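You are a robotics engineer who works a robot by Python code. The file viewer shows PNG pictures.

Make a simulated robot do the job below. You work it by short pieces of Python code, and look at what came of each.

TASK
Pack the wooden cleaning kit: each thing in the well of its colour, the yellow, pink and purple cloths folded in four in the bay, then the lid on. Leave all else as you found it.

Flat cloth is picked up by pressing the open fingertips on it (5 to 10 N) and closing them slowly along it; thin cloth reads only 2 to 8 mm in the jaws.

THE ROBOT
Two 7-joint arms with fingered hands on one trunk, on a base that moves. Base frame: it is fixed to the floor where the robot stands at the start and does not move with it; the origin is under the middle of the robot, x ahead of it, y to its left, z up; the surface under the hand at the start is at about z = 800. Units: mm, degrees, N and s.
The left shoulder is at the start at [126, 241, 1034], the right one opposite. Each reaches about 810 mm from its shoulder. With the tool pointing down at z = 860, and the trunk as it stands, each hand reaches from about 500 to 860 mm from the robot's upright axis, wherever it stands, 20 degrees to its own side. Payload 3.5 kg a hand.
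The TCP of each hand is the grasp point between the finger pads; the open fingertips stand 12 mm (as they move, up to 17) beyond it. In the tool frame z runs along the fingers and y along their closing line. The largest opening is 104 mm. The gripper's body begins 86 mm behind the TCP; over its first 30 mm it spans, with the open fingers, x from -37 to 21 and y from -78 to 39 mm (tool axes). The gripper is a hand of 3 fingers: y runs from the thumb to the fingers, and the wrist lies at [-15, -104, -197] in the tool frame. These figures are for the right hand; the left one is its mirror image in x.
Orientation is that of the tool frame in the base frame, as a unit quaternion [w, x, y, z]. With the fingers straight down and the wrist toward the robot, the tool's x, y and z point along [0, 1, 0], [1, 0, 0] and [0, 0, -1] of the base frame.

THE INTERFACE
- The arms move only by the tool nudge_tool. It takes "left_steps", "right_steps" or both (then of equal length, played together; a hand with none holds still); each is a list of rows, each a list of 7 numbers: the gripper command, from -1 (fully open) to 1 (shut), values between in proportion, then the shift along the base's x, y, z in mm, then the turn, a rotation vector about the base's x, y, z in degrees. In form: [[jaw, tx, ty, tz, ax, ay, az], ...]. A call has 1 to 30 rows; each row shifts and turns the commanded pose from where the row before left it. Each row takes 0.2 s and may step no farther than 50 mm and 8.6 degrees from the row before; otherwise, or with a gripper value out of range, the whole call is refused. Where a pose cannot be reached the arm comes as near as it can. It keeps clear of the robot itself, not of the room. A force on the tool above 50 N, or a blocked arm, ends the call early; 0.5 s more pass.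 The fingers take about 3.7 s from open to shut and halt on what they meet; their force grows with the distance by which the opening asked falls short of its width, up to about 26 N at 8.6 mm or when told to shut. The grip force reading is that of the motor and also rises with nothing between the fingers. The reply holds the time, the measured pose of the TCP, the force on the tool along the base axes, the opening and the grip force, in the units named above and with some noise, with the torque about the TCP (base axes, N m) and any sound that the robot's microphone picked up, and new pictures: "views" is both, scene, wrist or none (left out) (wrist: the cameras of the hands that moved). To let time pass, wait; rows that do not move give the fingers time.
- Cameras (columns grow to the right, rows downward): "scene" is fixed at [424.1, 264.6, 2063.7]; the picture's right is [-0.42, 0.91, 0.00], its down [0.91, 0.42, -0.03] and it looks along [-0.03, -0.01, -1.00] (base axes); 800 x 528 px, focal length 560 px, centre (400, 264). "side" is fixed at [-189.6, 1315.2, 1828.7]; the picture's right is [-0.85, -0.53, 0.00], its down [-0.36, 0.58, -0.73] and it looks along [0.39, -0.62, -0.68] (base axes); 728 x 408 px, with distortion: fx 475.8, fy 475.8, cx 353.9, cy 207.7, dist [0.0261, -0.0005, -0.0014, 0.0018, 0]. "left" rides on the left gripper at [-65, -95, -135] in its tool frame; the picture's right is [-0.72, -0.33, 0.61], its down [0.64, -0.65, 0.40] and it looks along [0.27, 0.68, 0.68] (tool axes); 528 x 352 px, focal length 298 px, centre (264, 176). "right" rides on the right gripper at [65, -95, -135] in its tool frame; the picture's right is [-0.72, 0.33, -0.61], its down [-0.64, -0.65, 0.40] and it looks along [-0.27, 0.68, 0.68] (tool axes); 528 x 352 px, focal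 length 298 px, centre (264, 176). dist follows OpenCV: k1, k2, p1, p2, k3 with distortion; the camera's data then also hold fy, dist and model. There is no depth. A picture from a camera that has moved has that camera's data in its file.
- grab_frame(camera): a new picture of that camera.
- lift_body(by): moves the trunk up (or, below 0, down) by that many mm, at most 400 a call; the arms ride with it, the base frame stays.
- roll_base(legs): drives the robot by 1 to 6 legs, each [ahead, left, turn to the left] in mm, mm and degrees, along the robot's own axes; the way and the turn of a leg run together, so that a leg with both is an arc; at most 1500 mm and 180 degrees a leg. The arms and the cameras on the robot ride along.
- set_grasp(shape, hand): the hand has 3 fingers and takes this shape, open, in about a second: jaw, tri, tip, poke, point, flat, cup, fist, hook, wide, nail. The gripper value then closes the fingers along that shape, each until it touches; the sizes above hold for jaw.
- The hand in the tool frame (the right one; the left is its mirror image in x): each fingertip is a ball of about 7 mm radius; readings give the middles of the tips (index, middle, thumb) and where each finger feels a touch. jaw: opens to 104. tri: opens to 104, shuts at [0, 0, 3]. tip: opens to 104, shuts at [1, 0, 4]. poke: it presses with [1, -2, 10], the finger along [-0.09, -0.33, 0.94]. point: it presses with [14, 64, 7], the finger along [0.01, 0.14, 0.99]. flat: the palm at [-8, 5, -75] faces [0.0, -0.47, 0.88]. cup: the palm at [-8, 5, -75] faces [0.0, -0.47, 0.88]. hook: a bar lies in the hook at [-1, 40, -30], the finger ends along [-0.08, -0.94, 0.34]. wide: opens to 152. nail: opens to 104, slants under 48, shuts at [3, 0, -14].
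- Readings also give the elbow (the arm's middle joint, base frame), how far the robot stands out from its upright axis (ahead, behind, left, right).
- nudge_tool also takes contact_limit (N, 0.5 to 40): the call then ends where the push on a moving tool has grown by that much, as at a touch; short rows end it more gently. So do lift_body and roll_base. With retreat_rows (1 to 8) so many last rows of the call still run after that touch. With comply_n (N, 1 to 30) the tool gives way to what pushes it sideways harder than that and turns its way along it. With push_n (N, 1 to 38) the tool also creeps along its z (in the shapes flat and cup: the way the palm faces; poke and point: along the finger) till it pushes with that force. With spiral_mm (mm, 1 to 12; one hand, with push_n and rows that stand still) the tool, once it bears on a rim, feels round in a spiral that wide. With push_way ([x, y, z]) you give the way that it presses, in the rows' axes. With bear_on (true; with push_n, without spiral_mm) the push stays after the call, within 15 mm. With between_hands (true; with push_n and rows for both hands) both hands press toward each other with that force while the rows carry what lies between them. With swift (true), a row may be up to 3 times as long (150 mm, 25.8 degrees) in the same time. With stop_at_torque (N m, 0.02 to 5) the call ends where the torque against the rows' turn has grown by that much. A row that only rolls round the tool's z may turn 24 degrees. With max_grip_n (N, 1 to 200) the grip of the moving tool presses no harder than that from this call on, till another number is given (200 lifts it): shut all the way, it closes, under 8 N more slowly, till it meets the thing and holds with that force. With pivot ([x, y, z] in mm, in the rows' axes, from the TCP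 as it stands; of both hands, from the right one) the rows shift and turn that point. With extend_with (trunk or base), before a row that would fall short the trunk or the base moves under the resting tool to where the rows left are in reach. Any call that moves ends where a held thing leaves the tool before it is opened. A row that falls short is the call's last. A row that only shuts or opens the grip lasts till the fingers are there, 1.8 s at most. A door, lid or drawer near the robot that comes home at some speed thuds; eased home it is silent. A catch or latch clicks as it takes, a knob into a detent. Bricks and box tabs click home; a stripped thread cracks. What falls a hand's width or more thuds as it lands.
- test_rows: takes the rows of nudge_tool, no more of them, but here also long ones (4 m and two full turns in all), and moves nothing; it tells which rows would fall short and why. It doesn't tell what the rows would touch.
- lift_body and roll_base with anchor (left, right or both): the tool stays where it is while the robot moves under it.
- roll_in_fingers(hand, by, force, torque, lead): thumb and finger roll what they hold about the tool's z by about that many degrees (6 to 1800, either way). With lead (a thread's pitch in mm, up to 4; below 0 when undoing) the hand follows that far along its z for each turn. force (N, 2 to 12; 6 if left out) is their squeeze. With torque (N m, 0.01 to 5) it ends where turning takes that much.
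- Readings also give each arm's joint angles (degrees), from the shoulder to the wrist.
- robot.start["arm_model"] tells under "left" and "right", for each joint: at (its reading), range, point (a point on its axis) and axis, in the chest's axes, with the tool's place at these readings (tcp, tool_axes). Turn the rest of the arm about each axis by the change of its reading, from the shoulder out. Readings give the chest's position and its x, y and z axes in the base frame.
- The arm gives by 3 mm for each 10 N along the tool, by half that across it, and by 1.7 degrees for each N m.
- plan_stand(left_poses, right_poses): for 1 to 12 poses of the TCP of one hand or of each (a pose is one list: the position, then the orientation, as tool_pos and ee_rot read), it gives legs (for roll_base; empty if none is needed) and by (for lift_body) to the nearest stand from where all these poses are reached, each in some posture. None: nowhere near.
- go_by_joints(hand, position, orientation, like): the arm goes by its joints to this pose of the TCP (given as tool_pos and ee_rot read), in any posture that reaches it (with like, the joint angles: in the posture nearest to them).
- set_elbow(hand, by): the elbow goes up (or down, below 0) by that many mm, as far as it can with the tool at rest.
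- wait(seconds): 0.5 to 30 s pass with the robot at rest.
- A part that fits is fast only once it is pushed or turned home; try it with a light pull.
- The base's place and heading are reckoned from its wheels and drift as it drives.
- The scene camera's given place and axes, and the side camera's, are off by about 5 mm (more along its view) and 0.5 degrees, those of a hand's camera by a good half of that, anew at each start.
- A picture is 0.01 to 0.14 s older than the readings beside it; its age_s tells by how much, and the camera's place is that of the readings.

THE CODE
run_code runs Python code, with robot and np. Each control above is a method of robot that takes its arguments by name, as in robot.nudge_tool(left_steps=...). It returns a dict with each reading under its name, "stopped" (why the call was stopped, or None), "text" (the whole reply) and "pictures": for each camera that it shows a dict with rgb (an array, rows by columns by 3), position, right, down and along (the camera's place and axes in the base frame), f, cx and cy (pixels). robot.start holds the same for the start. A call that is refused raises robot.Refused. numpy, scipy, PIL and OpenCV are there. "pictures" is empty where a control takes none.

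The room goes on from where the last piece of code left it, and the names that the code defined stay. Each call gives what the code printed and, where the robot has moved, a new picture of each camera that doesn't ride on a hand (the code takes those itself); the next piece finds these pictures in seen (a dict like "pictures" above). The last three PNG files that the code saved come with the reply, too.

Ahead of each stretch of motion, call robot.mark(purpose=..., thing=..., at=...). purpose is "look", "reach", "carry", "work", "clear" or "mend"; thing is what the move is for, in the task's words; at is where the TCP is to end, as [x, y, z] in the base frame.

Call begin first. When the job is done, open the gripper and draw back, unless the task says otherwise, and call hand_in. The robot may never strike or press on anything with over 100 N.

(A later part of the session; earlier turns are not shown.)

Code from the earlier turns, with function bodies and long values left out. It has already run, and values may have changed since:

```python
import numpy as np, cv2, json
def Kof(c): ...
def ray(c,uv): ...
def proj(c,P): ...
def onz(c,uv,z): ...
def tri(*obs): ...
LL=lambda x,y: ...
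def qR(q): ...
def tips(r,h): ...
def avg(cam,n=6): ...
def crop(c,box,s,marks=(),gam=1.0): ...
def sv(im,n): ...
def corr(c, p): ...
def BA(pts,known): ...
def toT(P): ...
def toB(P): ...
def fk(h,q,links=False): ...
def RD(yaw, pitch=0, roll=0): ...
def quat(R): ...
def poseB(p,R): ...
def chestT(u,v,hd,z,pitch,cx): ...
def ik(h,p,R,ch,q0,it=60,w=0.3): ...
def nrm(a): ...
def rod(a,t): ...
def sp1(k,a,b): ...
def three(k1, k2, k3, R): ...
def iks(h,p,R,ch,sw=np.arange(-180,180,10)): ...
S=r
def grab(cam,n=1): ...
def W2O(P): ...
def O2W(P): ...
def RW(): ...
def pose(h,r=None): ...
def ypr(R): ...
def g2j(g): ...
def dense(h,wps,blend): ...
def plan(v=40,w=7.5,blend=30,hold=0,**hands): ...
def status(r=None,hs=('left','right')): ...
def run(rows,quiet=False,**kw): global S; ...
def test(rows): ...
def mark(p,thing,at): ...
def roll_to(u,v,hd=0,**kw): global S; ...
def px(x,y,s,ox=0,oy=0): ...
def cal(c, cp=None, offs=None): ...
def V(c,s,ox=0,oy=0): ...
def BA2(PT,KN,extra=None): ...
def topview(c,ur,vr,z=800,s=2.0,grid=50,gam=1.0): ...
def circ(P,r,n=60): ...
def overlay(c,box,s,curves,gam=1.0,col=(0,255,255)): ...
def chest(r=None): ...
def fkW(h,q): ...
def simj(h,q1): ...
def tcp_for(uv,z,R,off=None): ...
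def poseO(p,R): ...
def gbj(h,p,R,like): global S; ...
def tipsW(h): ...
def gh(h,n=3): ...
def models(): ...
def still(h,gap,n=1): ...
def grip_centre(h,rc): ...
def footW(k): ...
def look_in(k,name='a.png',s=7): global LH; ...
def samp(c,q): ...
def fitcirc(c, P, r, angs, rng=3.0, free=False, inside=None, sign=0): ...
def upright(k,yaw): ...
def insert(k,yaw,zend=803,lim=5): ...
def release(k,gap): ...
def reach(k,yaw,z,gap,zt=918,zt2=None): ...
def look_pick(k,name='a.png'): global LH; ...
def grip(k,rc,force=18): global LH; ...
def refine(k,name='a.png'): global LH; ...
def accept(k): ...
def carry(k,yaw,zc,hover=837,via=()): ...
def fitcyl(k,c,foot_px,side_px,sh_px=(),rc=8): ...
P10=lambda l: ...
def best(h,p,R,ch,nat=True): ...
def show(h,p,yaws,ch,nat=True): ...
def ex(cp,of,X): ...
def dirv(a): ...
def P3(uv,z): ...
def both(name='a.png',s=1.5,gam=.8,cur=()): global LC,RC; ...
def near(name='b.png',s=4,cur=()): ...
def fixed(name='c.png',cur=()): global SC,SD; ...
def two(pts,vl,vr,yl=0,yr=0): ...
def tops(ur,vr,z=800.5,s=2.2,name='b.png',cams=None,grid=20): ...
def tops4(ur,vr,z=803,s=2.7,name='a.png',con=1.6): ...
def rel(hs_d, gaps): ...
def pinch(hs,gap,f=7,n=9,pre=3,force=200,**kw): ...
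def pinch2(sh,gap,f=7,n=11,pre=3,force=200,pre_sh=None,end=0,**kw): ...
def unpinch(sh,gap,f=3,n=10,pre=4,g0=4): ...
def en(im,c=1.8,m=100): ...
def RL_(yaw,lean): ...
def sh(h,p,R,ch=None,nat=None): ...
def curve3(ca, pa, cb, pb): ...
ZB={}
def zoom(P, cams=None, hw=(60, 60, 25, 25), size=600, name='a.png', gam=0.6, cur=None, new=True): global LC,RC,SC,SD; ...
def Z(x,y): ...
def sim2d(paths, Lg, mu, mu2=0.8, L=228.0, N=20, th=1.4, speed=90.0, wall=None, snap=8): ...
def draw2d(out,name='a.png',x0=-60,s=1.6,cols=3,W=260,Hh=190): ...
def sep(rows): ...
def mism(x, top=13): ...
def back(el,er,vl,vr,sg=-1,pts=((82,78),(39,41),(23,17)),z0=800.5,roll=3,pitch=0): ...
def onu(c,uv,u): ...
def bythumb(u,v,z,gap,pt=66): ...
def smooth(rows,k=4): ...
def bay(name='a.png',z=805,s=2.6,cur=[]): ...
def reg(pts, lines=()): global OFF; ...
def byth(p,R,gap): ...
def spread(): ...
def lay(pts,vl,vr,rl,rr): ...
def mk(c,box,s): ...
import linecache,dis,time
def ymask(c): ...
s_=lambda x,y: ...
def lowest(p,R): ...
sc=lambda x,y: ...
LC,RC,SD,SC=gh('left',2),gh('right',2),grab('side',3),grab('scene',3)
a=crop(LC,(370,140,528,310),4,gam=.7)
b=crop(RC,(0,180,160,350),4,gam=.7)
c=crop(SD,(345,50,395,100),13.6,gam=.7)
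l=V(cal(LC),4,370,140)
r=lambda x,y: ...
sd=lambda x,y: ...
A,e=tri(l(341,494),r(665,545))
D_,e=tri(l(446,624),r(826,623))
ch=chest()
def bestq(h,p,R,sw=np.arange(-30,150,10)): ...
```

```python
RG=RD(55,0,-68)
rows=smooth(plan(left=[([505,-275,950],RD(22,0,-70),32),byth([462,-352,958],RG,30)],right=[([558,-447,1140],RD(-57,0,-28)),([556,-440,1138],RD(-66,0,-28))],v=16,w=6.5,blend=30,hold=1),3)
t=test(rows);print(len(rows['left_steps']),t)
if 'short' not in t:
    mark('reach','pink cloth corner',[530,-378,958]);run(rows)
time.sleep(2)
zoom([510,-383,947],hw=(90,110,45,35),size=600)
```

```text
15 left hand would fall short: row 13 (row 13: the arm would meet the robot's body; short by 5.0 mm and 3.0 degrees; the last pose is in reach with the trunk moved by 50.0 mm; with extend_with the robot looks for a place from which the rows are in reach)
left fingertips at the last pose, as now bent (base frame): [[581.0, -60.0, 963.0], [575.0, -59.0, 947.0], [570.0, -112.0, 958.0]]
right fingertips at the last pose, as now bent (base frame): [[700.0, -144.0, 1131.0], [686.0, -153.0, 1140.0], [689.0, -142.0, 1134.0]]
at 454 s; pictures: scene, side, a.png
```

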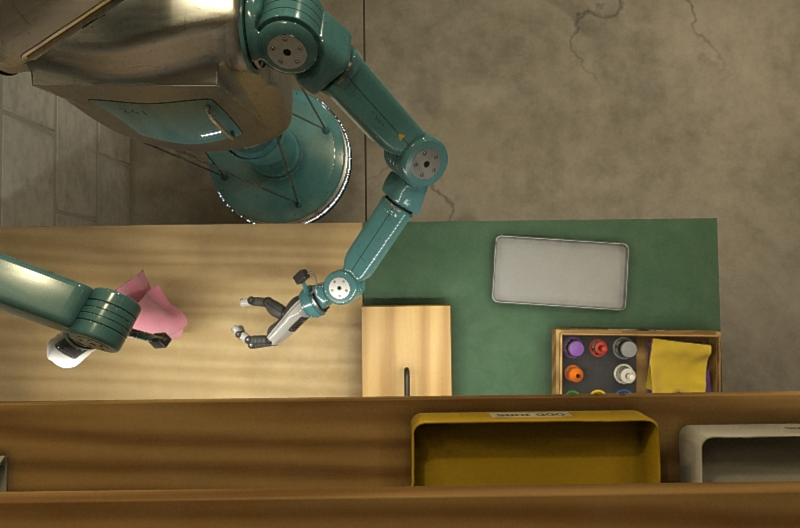

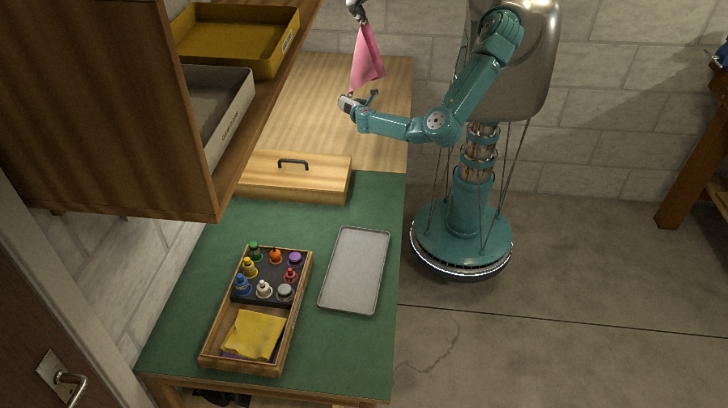

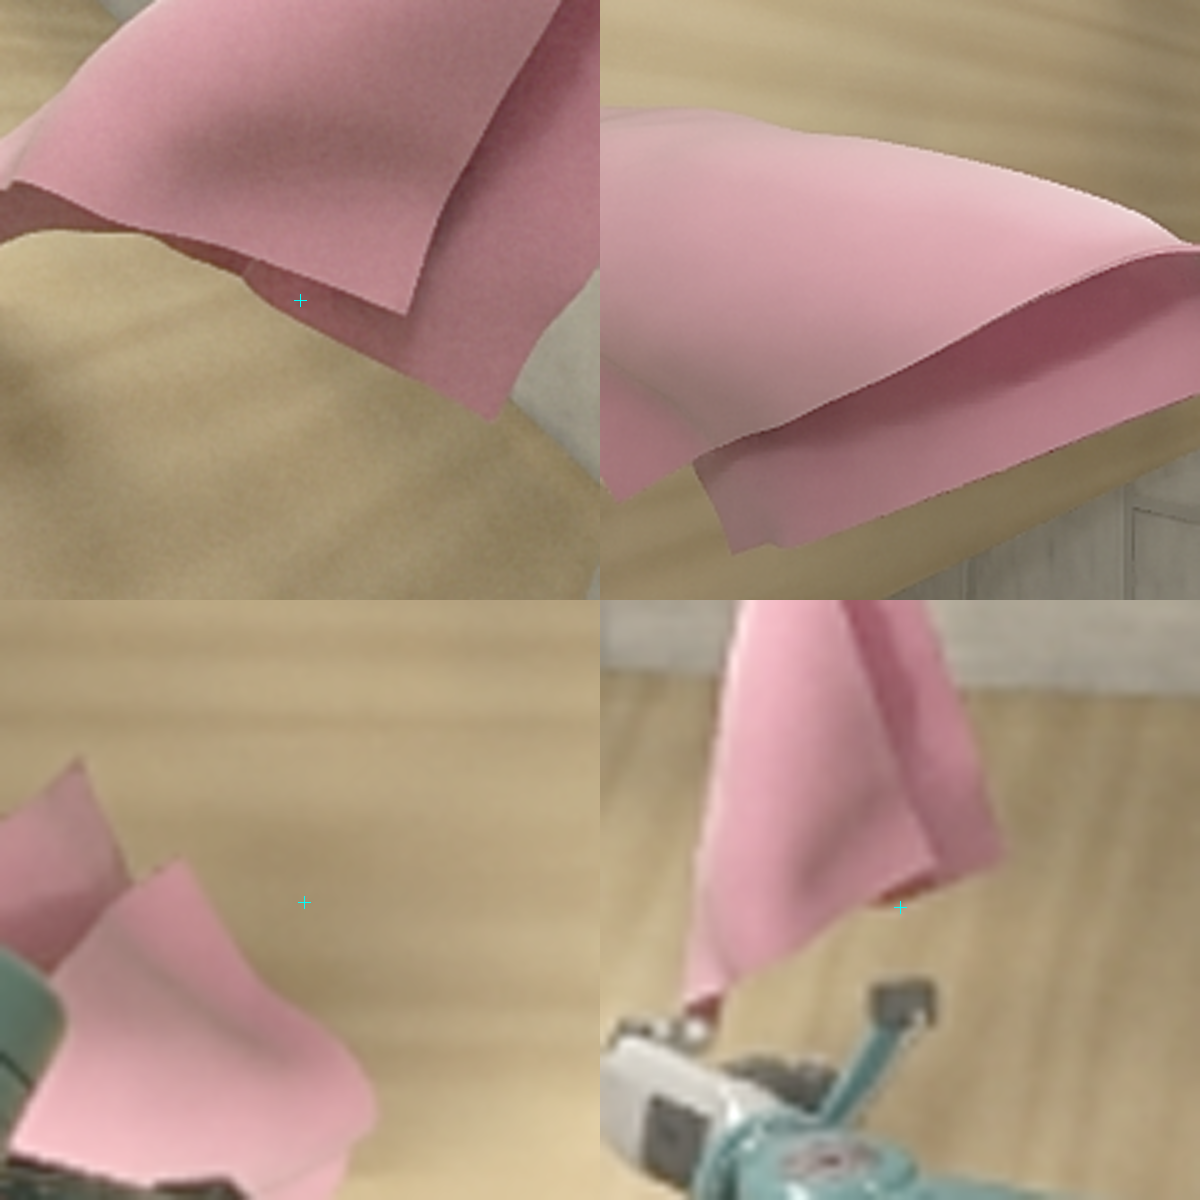

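```python
RG=RD(48,0,-72)
rows=smooth(plan(left=[([520,-275,935],RD(20,0,-72),32),byth([478,-350,925],RG,30)],right=[([558,-447,1128],RD(-57,0,-28)),([558,-440,1108],RD(-68,0,-28))],v=16,w=6.5,blend=30,hold=1),3)
t=test(rows);print(len(rows['left_steps']),t)
if 'short' not in t:
    mark('reach','pink cloth corner',[530,-378,925]);run(rows)
    time.sleep(2)
    zoom([510,-383,917],hw=(90,130,45,35),size=600)
```

```text
14 every row is in reach
left fingertips at the last pose, as now bent (base frame): [[600.0, -52.0, 930.0], [595.0, -51.0, 914.0], [583.0, -103.0, 925.0]]
right fingertips at the last pose, as now bent (base frame): [[701.0, -144.0, 1101.0], [687.0, -152.0, 1110.0], [690.0, -141.0, 1103.0]]
left [ 491.9 -331.3  926. ] ypr [ 47.9  -0.1 -71.8] gap 29.5 grip 0.0 F [-0.2 -0.9  0.9] q [18, 22, -74, 112, 125, 73, -20] el [198. -12. 978.]
right [ 557.9 -439.7 1107.6] ypr [-67.9   0.  -28.2] gap 0.0 grip 17.0 F [-0.7  0.4 -0.6] q [115, -6, -121, 58, 106, -116, 111] el [ 414. -521. 1346.]
  t 456.9 stopped: None ["left joints allow a turn about the tool's z of: [360.0, -60.0]", "right joints allow a turn about the tool's z of: [10.0, -180.0]"]
at 459 s; pictures: scene, side, a.png
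```

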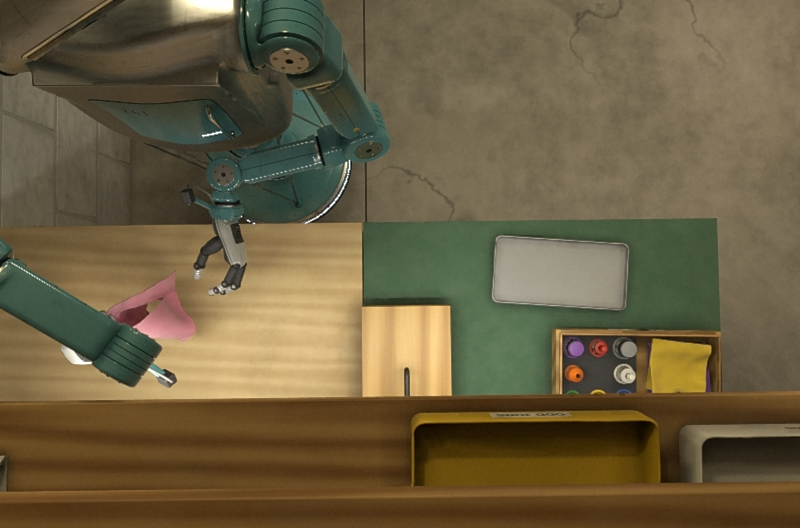

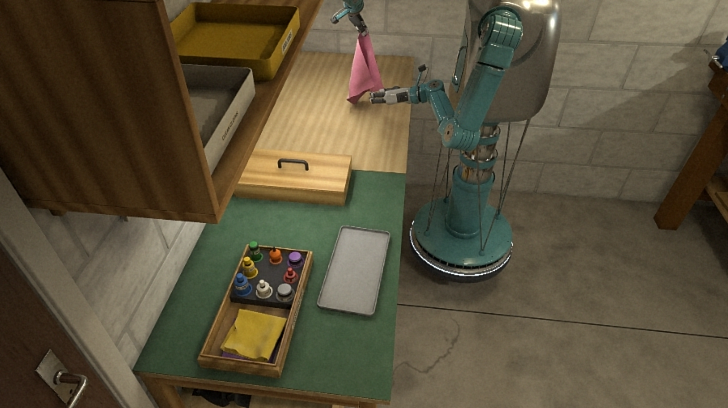

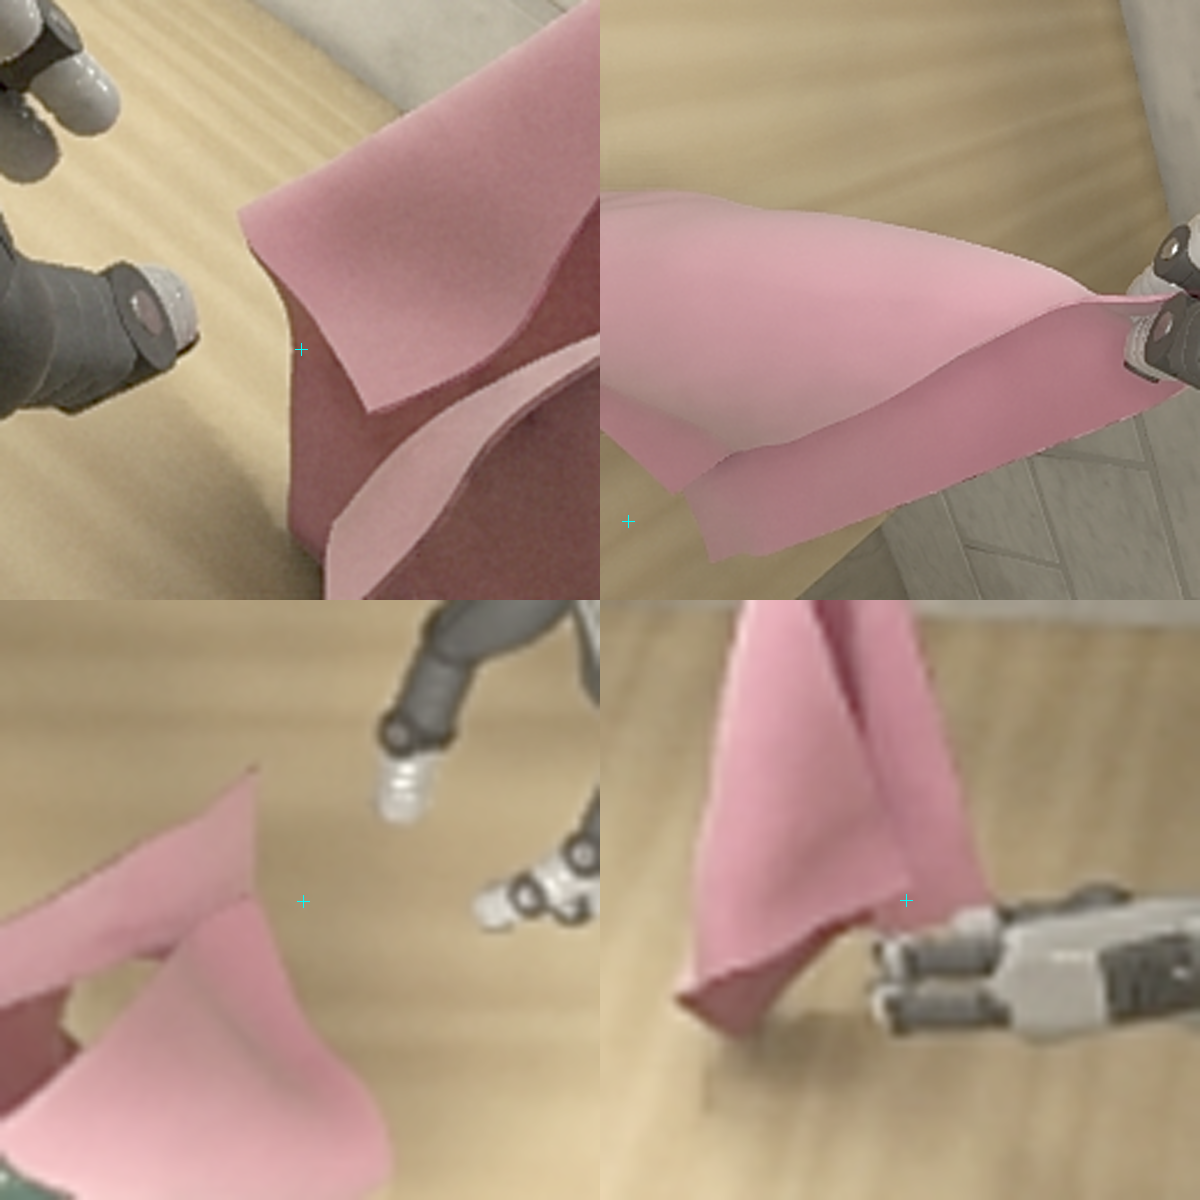

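```python
time.sleep(1)
zoom([505,-395,917],hw=(80,80,30,30),size=650,cur=[])
```

```text
at 459 s; pictures: a.png
```

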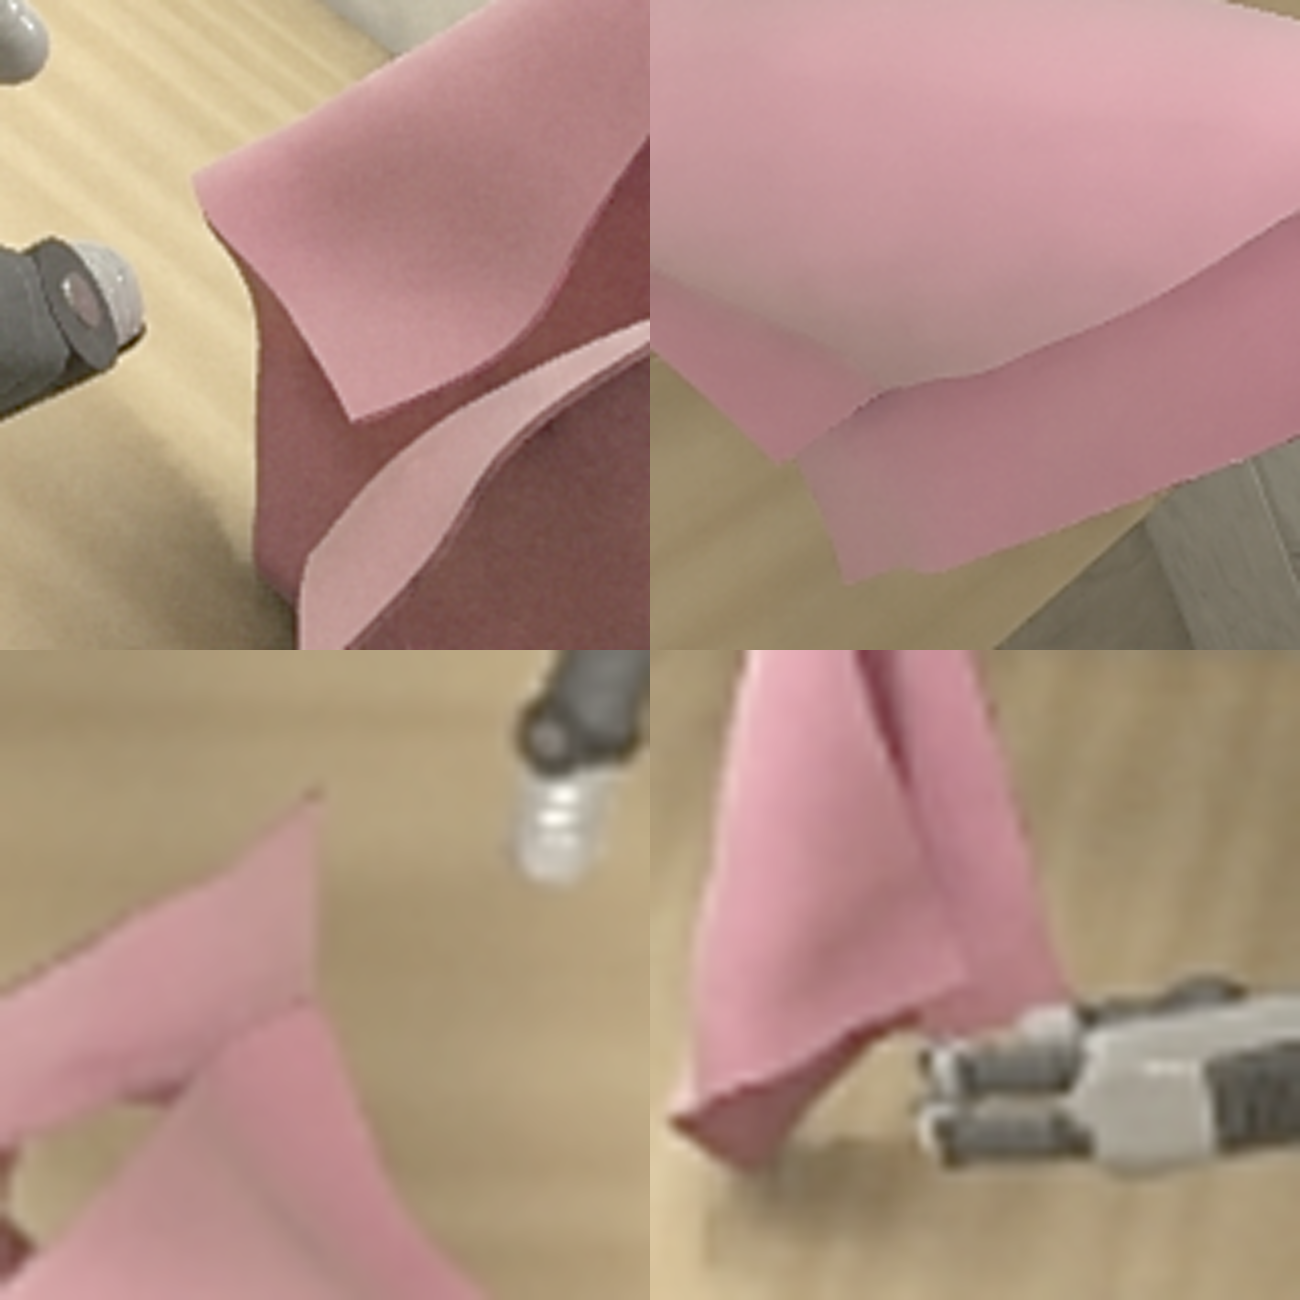

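```python
cl,cr,cs=Z(0,0)[0],Z(700,0)[0],Z(0,700)[0]
A,e=tri(Z(354,422),Z(781,463));print('A',A,e,tri(Z(354,422),Z(781,463),Z(305,1000),Z(968,978)))
print('AB',curve3(cl,[Z(*q)[1] for q in[(420,398),(485,365),(540,310),(590,220)]],cr,[Z(*q)[1] for q in[(781,463),(830,428),(880,395),(930,381),(990,372),(1130,312),(1298,212)]]))
print('AC',curve3(cl,[Z(*q)[1] for q in[(325,365),(290,310),(240,255),(205,212)]],cs,[Z(*q)[1] for q in[(305,1000),(330,1045),(360,1120),(395,1195),(440,1250),(490,1298)]]))
print('D',tri(Z(846,584),Z(318,792)))
print('DC',curve3(cr,[Z(*q)[1] for q in[(835,545),(820,500),(800,460)]],cs,[Z(*q)[1] for q in[(318,792),(320,870),(315,930),(312,995)]]))
print(tipsW('left'))
```

```text
A [ 508.7 -398.4  915.9] [array([-2.3, -1.2]), array([ 2.3, -0.9])] (array([ 508.7, -398.9,  916.1]), [array([-1.4, -0.7]), array([ 3.2, -1.3]), array([0.7, 0.3]), array([ 0.2, -0. ])])
AB [([513.6, -405.6, 924.2], np.float64(0.01)), ([517.7, -409.9, 933.6], np.float64(0.0)), ([521.0, -410.3, 945.3], np.float64(0.06)), ([526.4, -407.4, 959.8], np.float64(0.03))]
AC [([521.2, -395.1, 913.0], np.float64(0.01)), ([539.3, -390.2, 905.7], np.float64(0.01)), ([557.2, -381.2, 897.2], np.float64(0.0)), ([565.7, -372.7, 895.2], np.float64(0.57))]
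D (array([ 468.5, -404.5,  897.6]), [array([ 1.1, -0.4]), array([0.4, 0.1])])
DC [([479.3, -404.1, 900.0], np.float64(0.01)), ([484.4, -408.8, 888.2], np.float64(0.0)), ([503.3, -402.7, 906.6], np.float64(0.0))]
[[ 511.6 -320.1  929.7]
 [ 508.1 -314.5  914.6]
 [ 479.2 -350.4  925.3]]
at 459 s; pictures: none, as the robot has not moved
```

```python
RG=RD(54,16,-72)
rows=plan(left=[byth([489,-383,917],RD(52,10,-72),36),byth([497,-409,914],RG,36),byth([512,-415,914],RG,36),byth([528,-412,916],RG,34)],v=[11,8,6,5],blend=5,hold=1)
t=test(rows);print(len(rows['left_steps']),t)
if 'short' not in t:
    mark('reach','pink cloth corner',[535,-400,922]);run(rows)
    zoom([520,-402,918],hw=(80,80,30,30),size=600,cur=[]);print(tipsW('left'))
```

```text
15 every row is in reach
left fingertips at the last pose, as now bent (base frame): [[667.0, -89.0, 934.0], [662.0, -83.0, 919.0], [656.0, -130.0, 917.0]]
left [ 539.9 -390.7  923.6] ypr [ 54.   15.8 -72.2] gap 36.0 grip 0.1 F [-1.2 -0.7 -0.1] q [23, 4, -74, 87, 112, 77, -23] el [ 226. -107.  974.]
  t 462.0 stopped: None ["left joints allow a turn about the tool's z of: [160.0, -40.0]"]
[[ 556.6 -376.9  933.9]
 [ 555.8 -369.4  918.8]
 [ 528.6 -411.9  916.1]]
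at 462 s; pictures: scene, side, a.png
```

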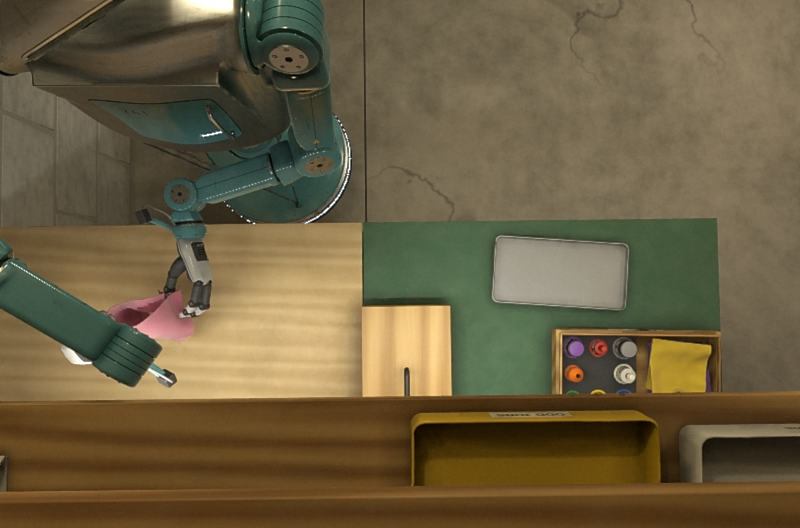

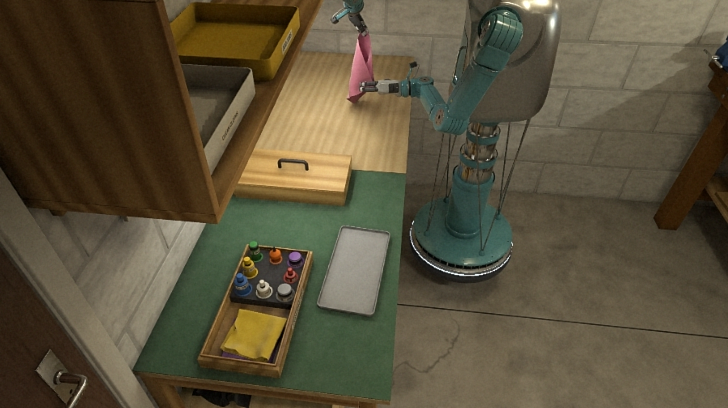

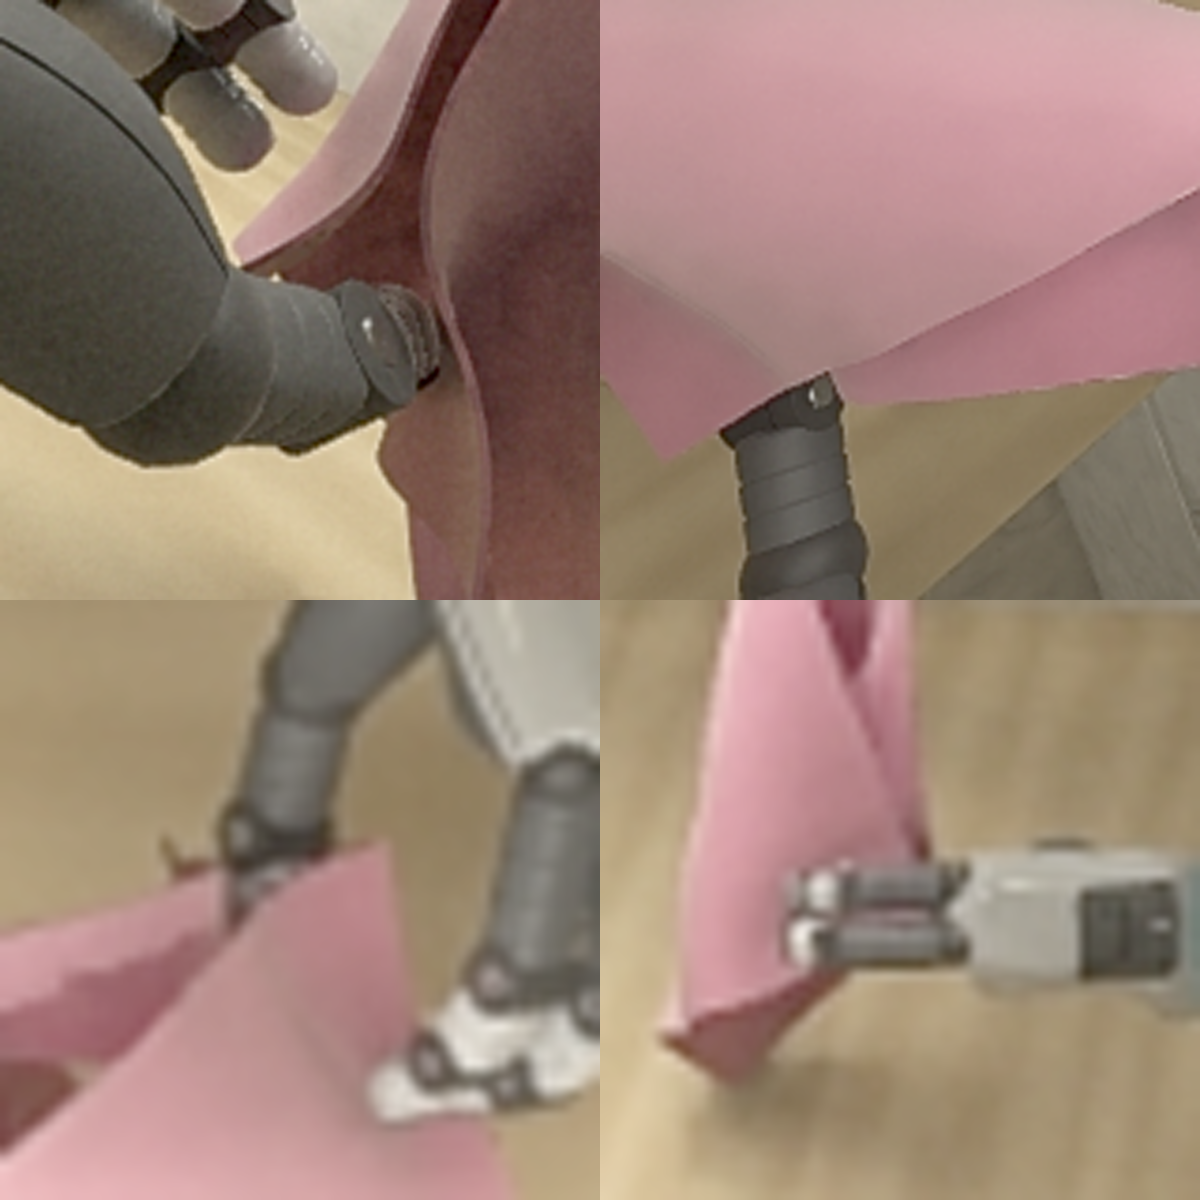

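```python
zoom([520,-395,920],hw=(70,80,25,30),size=600,cur=[])
```

```text
at 462 s; pictures: a.png
```

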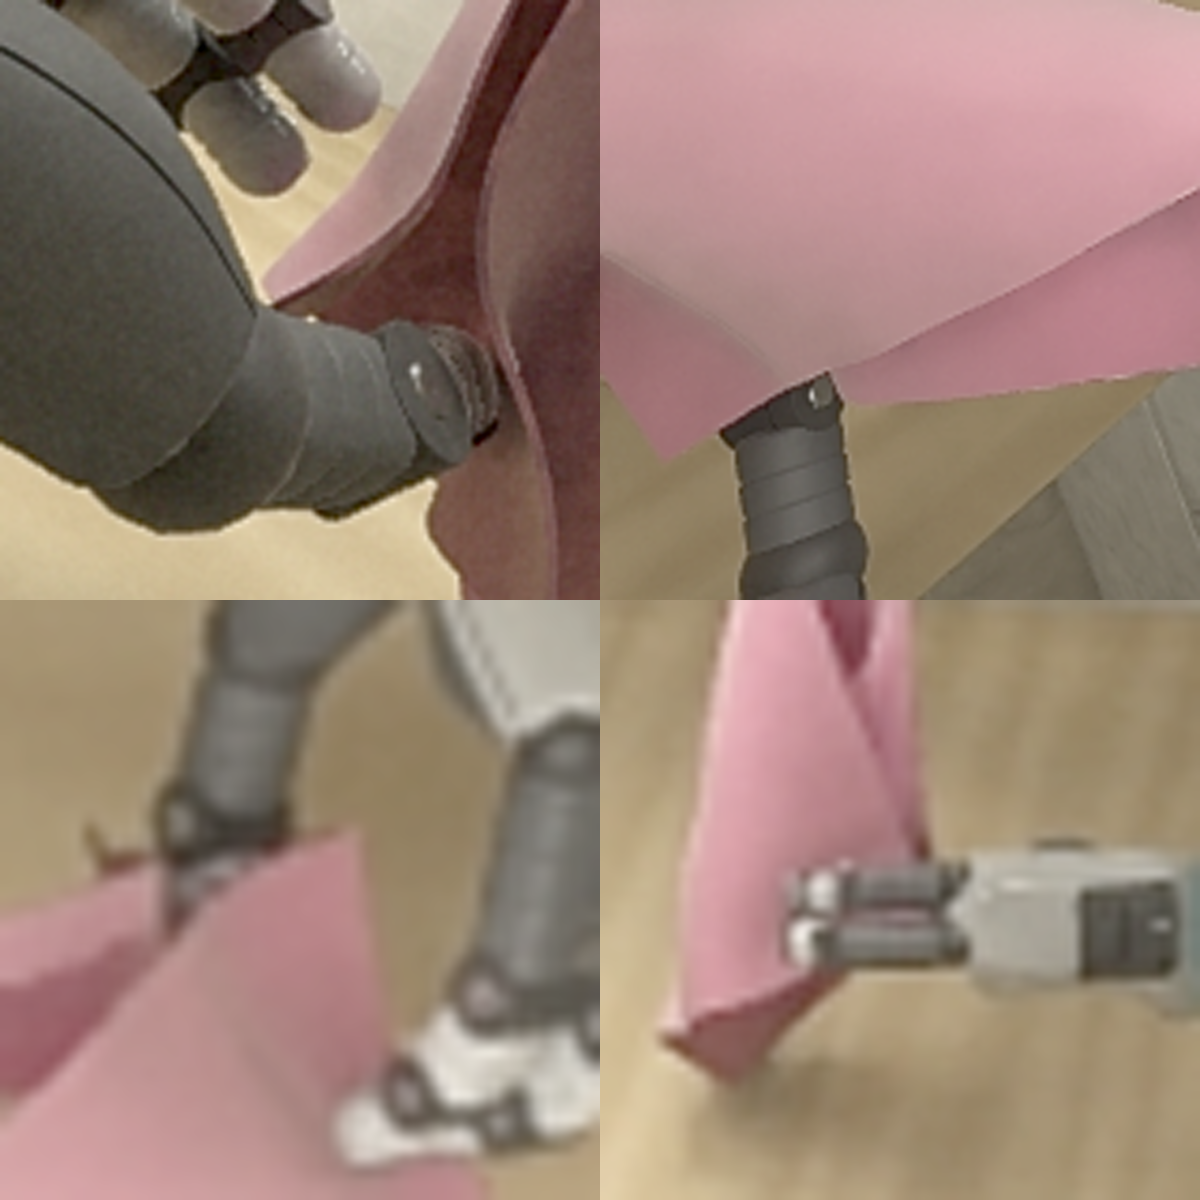

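```python
cl,cr,cs=Z(0,0)[0],Z(700,0)[0],Z(0,700)[0]
A,e=tri(Z(664,462),Z(358,826));print('A',A,e,(proj(cl,A)-ZB[0][2:4])*ZB[0][1])
AB=[q[0] for q in curve3(cl,[Z(*q)[1] for q in[(330,272),(385,238),(430,190),(460,110)]],cr,[Z(*q)[1] for q in[(664,462),(720,428),(780,395),(830,370),(900,345),(1020,290),(1198,188)]])]
AC=[q[0] for q in curve3(cr,[Z(*q)[1] for q in[(645,425),(625,392),(602,352)]],cs,[Z(*q)[1] for q in[(358,826),(365,900),(378,990),(392,1050),(470,1160)]])]
print(AB,AC);pL,RL=pose('left');print(((np.array([A]+AB+AC)-pL)@RL).round(1))
```

```text
A [ 507.4 -387.9  911.8] [array([ 0.8, -0.2]), array([0.2, 0.1])] [184.  363.3]
[[514.3, -397.7, 928.7], [516.7, -401.5, 935.0], [519.2, -403.4, 942.1], [523.1, -401.8, 951.4]] [[517.2, -387.0, 912.9], [524.3, -387.4, 909.5], [532.3, -388.5, 904.0]]
[[ 15.  -19.4 -24.5]
 [ -5.  -18.5 -19. ]
 [-12.5 -18.4 -17. ]
 [-19.9 -16.5 -16.1]
 [-28.2 -10.6 -16.5]
 [ 13.4 -12.9 -17.3]
 [ 15.7 -10.1 -10.2]
 [ 19.5  -7.9  -1.5]]
at 462 s; pictures: none, as the robot has not moved
```

```python
rows=plan(left=[byth([524.5,-403,917],RG,24),byth([524,-400,917.5],RG,10),byth([524,-399,918],RG,0)],v=[4,2.6,2.6],blend=2)
rows['left_steps']+=[[1.,0,0,0,0,0,0]]*2
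t=test(rows);print(len(rows['left_steps']),t)
if 'short' not in t:
    mark('reach','pink cloth corner',[526,-391,921]);run(rows,max_grip_n=18);print(S['left_fingertips'])
    zoom([522,-395,920],hw=(70,80,25,30),size=600,cur=[])
```

```text
9 every row is in reach
left fingertips at the last pose, as now bent (base frame): [[654.0, -94.0, 932.0], [650.0, -89.0, 917.0], [644.0, -138.0, 914.0]]
left [ 525.6 -391.4  921.4] ypr [ 53.9  16.1 -71.9] gap 0.0 grip 17.8 F [-1.  -0.5  0.3] q [22, 4, -76, 88, 111, 79, -23] el [ 220. -105.  973.]
  t 464.4 stopped: None ['left_mean force: [-0.37, -1.07, 0.36]', 'right_mean force: [-1.15, 0.0, -0.39]', "left joints allow a turn about the tool's z of: [210.0, -40.0]"]
[[-5.2, 4.6, 3.9], [10.3, 0.4, 4.6], [0.9, -9.0, 3.8]]
at 465 s; pictures: scene, side, a.png
```

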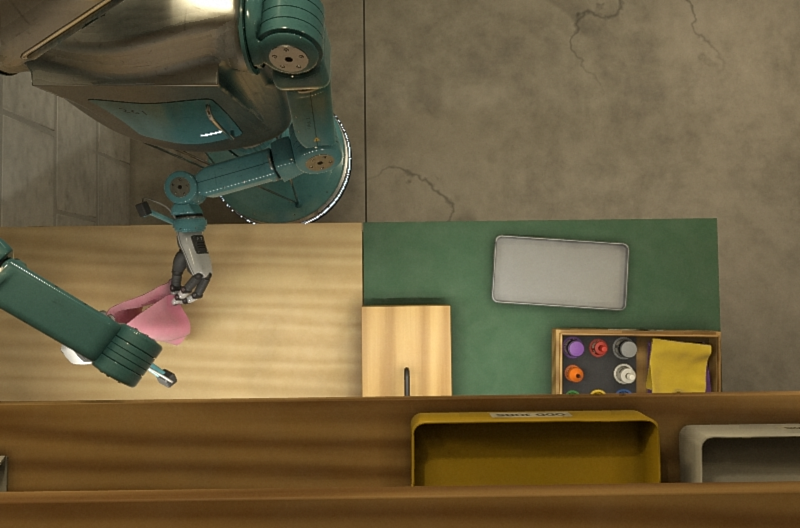

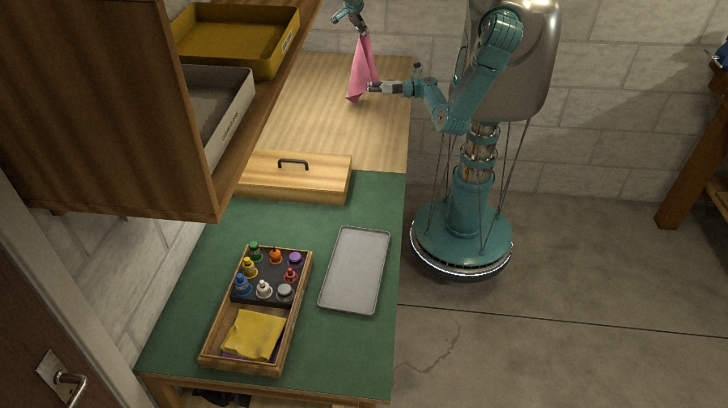

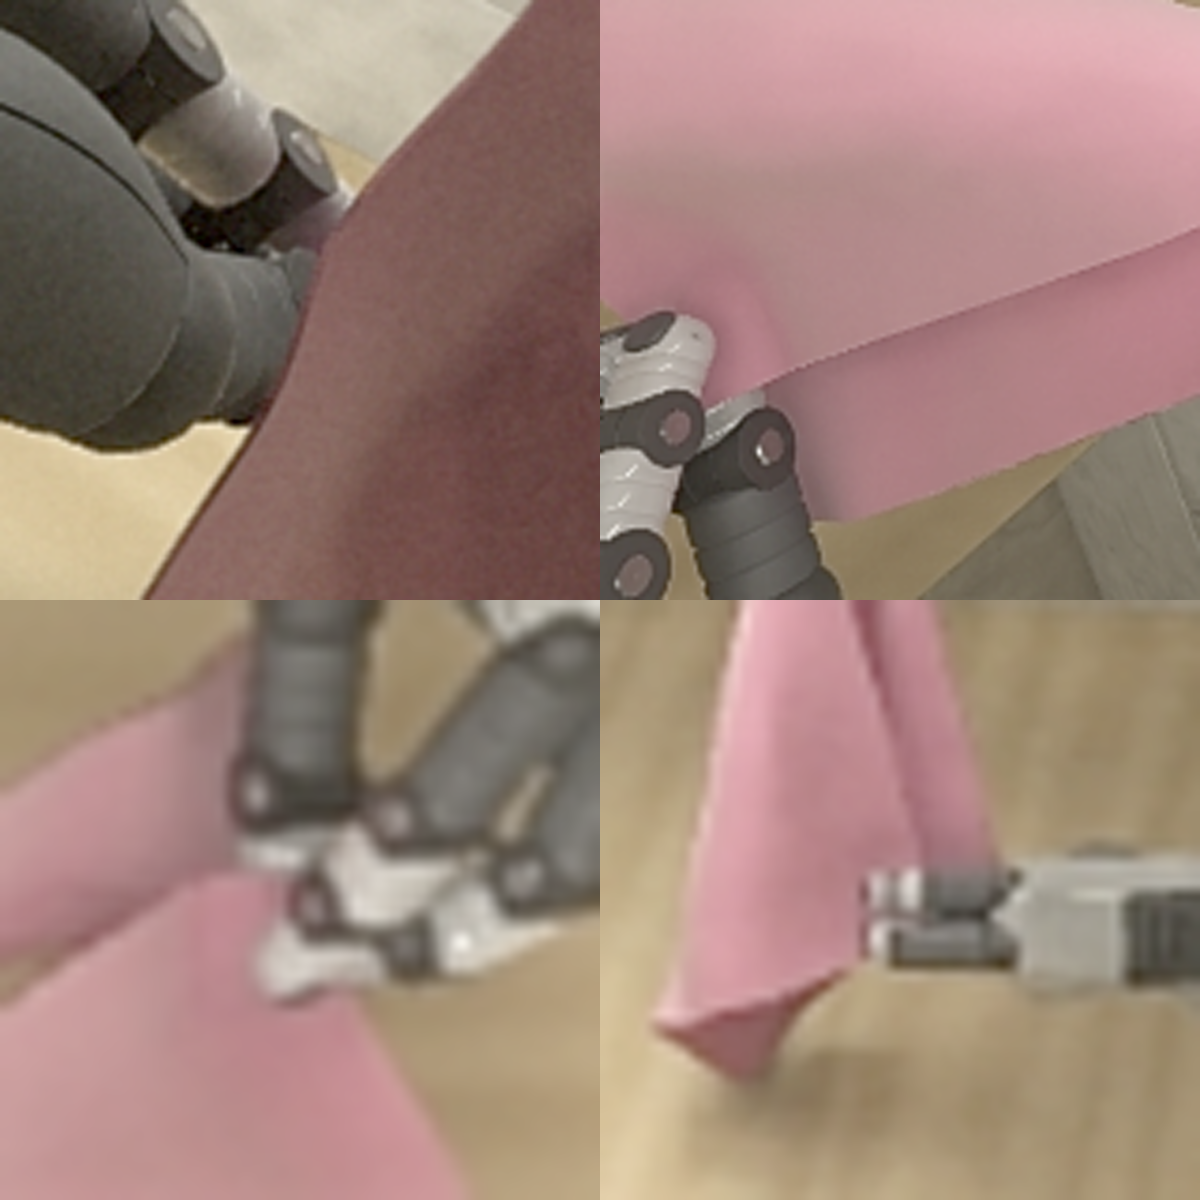

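```python
rows=smooth(plan(left=[([560,-338,950],RD(30,8,-62)),([625,-318,1005],RD(10,2,-36)),([685,-339,1055],RD(0,0,-10))],right=[([585,-455,1105],RD(-42,0,-14)),([635,-503,1085],RD(-18,0,8)),([685,-543,1055],RD(0,0,26))],v=[18,20,16],w=6.5,blend=25,hold=1),3)
t=test(rows);print(len(rows['left_steps']),t,sep(rows))
if 'short' not in t:
    mark('work','pink cloth',[685,-339,1055]);run(rows)
    time.sleep(1.5);both();fixed()
```

```text
19 left hand would fall short: row 8, 9, 10, 11, 12, 13, 14, 15, 16, 17 (row 8: joint 5 at its end (1 is at the shoulder); short by 10.0 mm and 4.0 degrees; the last pose is in reach with the trunk moved by 50.0 mm; with extend_with the robot looks for a place from which the rows are in reach)
left fingertips at the last pose, as now bent (base frame): [[770.0, -1.0, 1052.0], [762.0, 12.0, 1049.0], [756.0, 0.0, 1051.0]]
right fingertips at the last pose, as now bent (base frame): [[855.0, -171.0, 1054.0], [858.0, -188.0, 1047.0], [850.0, -181.0, 1052.0]] [195. 193. 192. 192. 192. 192. 192. 192. 193. 195. 197. 198. 198. 199. 200. 202. 204. 204. 204.]
at 466 s; pictures: scene, side
```

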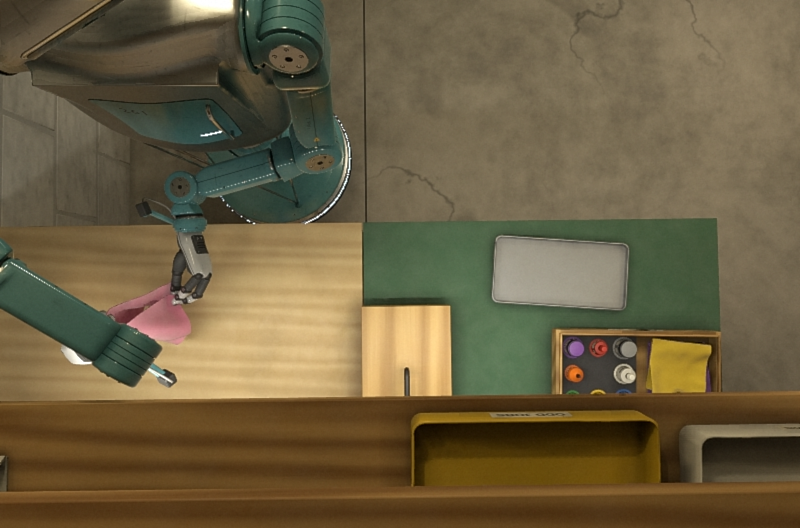

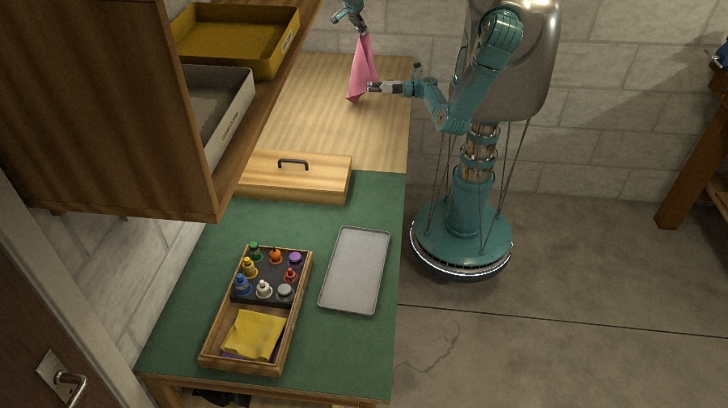

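```python
rows=smooth(plan(left=[([550,-345,930],RD(18,4,-72)),([580,-320,945],RD(-14,0,-70)),([635,-322,1005],RD(-12,0,-40)),([685,-339,1055],RD(0,0,-10))],
   right=[([570,-445,1100],RD(-50,0,-20)),([590,-455,1092],RD(-32,0,-6)),([640,-505,1080],RD(-14,0,12)),([685,-543,1055],RD(0,0,26))],v=[18,18,20,16],w=7,blend=20,hold=1),3)
t=test(rows);print(len(rows['left_steps']),t,sep(rows))
if 'short' not in t:
    mark('work','pink cloth',[685,-339,1055]);run(rows)
    time.sleep(1.5);both();fixed()
```

```text
24 every row is in reach
left fingertips at the last pose, as now bent (base frame): [[770.0, -1.0, 1052.0], [761.0, 12.0, 1049.0], [756.0, 0.0, 1051.0]]
right fingertips at the last pose, as now bent (base frame): [[855.0, -171.0, 1054.0], [858.0, -188.0, 1048.0], [850.0, -181.0, 1053.0]] [195. 195. 194. 195. 195. 196. 197. 197. 198. 198. 198. 197. 196. 194. 194. 195. 196. 196. 197. 199. 202. 204. 204. 204.]
left [ 685.3 -338.2 1055.3] ypr [ -0.2   0.3 -10.5] gap 0.0 grip 17.6 F [ 0.4 -1.   0.7] q [97, 13, -97, 76, 62, -61, 76] el [ 426.  -55. 1271.]
right [ 685.8 -543.9 1055.1] ypr [-0.6  0.2 25.8] gap 0.0 grip 17.4 F [1.5 0.4 0.4] q [105, 49, -112, 88, 86, -33, 54] el [ 349. -787. 1289.]
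  t 471.5 stopped: None ["left joints allow a turn about the tool's z of: [80.0, -60.0]", "right joints allow a turn about the tool's z of: [110.0, -10.0]"]
at 473 s; pictures: scene, side, a.png, c.png
```

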